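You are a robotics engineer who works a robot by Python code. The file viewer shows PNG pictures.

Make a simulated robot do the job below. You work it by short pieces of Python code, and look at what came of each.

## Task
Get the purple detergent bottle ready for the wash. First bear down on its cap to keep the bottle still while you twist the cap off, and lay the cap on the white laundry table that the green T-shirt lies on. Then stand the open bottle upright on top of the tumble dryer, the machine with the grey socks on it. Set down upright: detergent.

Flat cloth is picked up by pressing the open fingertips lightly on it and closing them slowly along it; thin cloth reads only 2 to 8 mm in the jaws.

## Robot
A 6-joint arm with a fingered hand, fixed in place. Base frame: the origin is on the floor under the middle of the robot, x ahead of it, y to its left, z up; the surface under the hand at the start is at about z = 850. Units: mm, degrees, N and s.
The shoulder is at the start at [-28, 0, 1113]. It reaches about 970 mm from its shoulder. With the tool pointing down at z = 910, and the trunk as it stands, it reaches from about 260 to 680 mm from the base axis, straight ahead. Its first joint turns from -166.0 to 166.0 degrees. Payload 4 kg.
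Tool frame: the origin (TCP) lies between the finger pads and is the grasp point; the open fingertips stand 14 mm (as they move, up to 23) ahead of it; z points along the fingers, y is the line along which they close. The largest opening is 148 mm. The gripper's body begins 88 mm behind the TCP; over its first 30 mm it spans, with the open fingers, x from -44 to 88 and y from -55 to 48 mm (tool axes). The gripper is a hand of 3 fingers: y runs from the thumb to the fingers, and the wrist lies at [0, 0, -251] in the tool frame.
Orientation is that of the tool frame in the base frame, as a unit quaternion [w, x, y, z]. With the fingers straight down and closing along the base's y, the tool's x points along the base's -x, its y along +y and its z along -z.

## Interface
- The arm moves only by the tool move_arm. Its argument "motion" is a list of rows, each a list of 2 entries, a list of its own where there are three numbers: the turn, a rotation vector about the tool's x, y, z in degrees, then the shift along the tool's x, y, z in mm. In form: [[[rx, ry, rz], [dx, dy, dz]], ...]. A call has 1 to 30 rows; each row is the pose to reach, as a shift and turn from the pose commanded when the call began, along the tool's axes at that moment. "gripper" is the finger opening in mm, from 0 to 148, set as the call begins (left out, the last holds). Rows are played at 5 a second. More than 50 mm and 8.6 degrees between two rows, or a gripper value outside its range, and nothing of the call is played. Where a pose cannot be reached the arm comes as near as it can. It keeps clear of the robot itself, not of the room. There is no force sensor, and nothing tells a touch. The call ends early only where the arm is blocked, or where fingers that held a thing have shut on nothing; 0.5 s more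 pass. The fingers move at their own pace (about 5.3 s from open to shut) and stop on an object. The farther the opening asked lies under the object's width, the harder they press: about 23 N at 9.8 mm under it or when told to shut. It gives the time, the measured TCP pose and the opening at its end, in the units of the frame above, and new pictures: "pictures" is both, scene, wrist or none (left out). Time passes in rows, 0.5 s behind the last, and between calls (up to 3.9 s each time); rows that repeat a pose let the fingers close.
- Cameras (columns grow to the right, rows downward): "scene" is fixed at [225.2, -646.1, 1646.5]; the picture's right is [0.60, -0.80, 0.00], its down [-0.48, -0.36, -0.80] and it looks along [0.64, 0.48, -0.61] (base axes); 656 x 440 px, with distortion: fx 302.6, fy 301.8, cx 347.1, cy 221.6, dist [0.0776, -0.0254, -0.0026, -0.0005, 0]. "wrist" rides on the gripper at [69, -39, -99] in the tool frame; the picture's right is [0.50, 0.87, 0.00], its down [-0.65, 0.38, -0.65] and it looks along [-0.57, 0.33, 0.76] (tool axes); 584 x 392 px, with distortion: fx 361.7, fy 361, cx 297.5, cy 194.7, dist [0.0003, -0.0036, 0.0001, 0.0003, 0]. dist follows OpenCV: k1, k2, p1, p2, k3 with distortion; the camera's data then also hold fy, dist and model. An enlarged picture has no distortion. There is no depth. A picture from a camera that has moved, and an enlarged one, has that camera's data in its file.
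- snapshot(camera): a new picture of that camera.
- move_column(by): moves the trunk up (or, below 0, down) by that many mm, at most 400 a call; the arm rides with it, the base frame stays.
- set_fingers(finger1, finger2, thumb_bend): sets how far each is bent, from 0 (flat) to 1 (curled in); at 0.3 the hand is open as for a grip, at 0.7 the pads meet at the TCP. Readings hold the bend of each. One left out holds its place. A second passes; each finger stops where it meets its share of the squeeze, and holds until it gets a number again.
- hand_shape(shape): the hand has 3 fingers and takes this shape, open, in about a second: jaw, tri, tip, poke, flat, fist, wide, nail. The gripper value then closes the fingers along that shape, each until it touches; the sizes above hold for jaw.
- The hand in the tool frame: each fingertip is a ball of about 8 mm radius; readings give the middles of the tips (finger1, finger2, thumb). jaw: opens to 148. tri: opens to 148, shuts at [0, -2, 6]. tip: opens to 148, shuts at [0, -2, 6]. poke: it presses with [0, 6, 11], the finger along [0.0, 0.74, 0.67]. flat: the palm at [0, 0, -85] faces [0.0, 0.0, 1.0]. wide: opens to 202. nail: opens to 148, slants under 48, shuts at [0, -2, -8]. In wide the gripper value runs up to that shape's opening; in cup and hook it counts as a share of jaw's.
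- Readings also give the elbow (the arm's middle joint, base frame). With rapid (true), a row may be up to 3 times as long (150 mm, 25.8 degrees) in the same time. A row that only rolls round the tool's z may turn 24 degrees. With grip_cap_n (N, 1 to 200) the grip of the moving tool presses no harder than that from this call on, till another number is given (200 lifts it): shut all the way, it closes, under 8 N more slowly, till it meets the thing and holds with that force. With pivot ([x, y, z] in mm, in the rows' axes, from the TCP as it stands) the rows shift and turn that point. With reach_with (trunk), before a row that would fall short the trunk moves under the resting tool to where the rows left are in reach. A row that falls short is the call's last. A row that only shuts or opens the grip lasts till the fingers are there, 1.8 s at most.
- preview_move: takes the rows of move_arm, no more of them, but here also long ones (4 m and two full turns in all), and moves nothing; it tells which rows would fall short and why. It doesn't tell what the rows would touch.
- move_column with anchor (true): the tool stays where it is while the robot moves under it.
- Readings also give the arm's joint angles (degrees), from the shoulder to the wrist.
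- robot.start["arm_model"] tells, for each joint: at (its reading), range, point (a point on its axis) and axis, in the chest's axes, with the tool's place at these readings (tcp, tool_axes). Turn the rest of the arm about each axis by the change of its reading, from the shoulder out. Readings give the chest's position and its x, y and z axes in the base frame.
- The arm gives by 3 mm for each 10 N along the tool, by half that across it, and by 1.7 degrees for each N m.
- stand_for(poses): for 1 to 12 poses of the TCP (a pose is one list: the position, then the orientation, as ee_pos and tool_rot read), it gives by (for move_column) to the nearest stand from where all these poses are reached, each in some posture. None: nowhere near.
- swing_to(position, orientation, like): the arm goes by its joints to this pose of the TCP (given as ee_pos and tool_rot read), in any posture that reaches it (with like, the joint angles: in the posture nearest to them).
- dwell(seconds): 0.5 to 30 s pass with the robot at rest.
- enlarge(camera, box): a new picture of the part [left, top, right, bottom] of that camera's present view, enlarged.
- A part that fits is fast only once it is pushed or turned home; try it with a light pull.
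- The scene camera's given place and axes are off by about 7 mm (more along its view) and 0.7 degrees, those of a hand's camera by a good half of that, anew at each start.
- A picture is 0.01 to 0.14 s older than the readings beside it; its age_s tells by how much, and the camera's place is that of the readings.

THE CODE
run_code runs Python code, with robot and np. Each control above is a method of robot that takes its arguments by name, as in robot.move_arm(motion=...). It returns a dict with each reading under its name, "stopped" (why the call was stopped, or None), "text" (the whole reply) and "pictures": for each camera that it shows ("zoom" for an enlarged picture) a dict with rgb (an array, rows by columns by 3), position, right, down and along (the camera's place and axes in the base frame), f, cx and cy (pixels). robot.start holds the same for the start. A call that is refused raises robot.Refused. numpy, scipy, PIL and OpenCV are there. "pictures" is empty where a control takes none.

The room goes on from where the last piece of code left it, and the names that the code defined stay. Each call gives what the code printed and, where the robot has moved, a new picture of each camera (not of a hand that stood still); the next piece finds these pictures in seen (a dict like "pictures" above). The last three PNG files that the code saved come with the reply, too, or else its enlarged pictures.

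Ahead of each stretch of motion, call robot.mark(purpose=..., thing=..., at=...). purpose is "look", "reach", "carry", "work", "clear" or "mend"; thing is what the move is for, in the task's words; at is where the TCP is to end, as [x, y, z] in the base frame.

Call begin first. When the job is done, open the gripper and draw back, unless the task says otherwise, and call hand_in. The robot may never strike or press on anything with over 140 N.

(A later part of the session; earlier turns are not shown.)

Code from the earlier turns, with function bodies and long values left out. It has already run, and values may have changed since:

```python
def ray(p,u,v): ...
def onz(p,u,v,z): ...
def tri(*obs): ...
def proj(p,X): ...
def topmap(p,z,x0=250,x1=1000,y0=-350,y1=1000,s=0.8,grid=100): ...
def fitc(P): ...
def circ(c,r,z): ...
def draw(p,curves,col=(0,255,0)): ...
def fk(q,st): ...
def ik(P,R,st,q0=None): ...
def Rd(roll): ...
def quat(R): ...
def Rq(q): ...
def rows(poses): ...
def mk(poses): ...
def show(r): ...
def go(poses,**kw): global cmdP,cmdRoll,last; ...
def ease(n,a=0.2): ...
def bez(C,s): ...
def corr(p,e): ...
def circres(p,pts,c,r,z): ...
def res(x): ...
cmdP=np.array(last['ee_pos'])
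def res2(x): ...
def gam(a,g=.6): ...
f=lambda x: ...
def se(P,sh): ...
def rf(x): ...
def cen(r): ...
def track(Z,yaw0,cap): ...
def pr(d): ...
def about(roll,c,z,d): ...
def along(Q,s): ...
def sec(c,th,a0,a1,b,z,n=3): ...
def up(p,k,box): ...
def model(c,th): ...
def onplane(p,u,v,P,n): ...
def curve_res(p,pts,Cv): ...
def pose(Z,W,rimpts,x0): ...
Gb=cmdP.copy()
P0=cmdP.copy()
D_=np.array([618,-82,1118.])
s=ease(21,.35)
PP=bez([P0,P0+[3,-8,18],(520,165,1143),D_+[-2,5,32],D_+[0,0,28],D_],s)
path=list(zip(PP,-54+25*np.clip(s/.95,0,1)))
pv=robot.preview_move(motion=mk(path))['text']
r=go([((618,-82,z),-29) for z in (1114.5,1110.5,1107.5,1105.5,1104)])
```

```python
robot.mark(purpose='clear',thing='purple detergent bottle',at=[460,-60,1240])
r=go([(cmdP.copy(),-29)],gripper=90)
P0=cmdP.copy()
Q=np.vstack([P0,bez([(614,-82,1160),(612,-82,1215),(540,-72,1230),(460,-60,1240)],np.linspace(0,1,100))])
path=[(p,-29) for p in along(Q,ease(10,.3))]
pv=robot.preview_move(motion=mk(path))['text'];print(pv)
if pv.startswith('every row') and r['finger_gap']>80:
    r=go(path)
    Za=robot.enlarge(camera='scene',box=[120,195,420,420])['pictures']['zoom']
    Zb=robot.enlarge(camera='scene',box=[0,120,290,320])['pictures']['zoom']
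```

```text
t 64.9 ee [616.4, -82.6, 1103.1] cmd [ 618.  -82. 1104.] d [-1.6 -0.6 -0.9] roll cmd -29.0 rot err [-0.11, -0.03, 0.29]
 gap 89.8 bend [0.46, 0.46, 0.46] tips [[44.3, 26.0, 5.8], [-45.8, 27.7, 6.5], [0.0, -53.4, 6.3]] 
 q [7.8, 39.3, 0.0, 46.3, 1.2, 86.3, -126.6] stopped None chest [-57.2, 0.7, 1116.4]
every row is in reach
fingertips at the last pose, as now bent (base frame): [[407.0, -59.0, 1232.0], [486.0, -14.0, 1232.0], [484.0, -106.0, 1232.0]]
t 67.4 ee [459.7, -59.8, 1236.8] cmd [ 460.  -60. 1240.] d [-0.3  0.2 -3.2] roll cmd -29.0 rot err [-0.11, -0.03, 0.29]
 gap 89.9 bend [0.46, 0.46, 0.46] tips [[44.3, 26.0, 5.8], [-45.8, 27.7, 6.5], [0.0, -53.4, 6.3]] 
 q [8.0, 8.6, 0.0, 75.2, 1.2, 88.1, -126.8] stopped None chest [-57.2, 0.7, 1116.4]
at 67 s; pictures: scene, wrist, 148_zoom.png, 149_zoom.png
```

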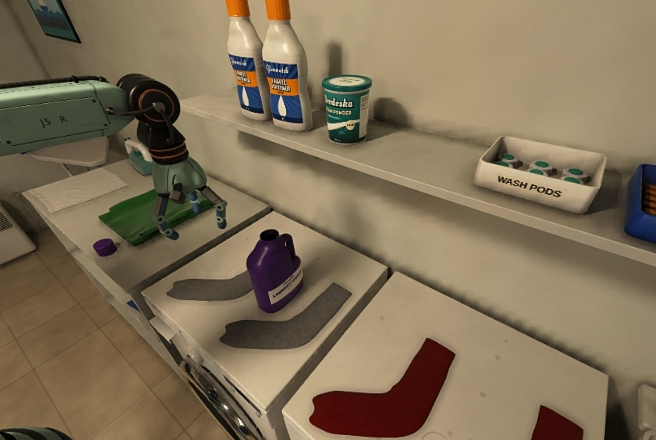

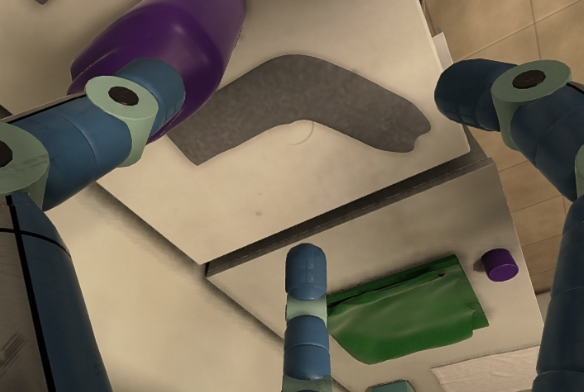

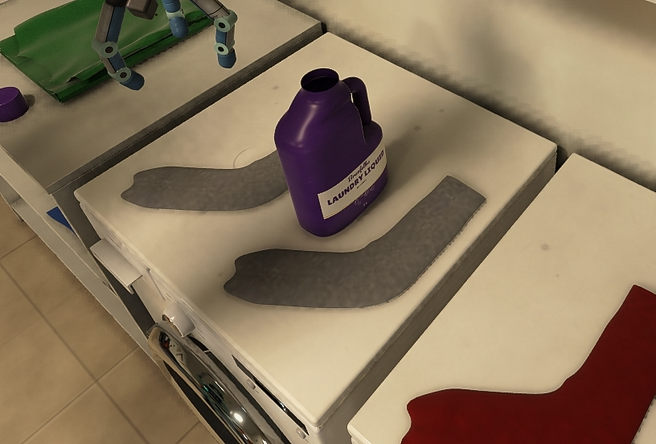

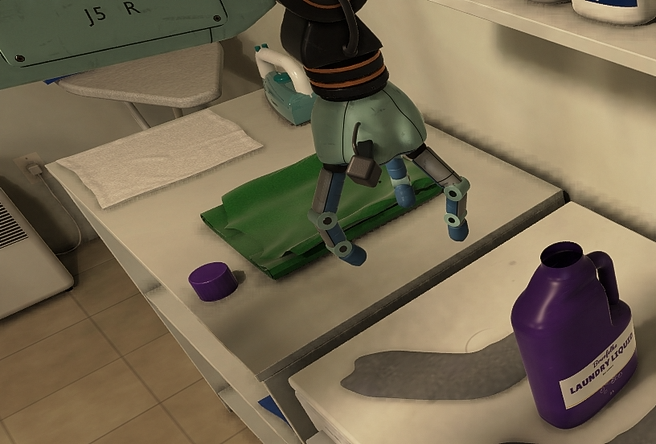

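Request:
hand_in()

```text
Handed in.
```

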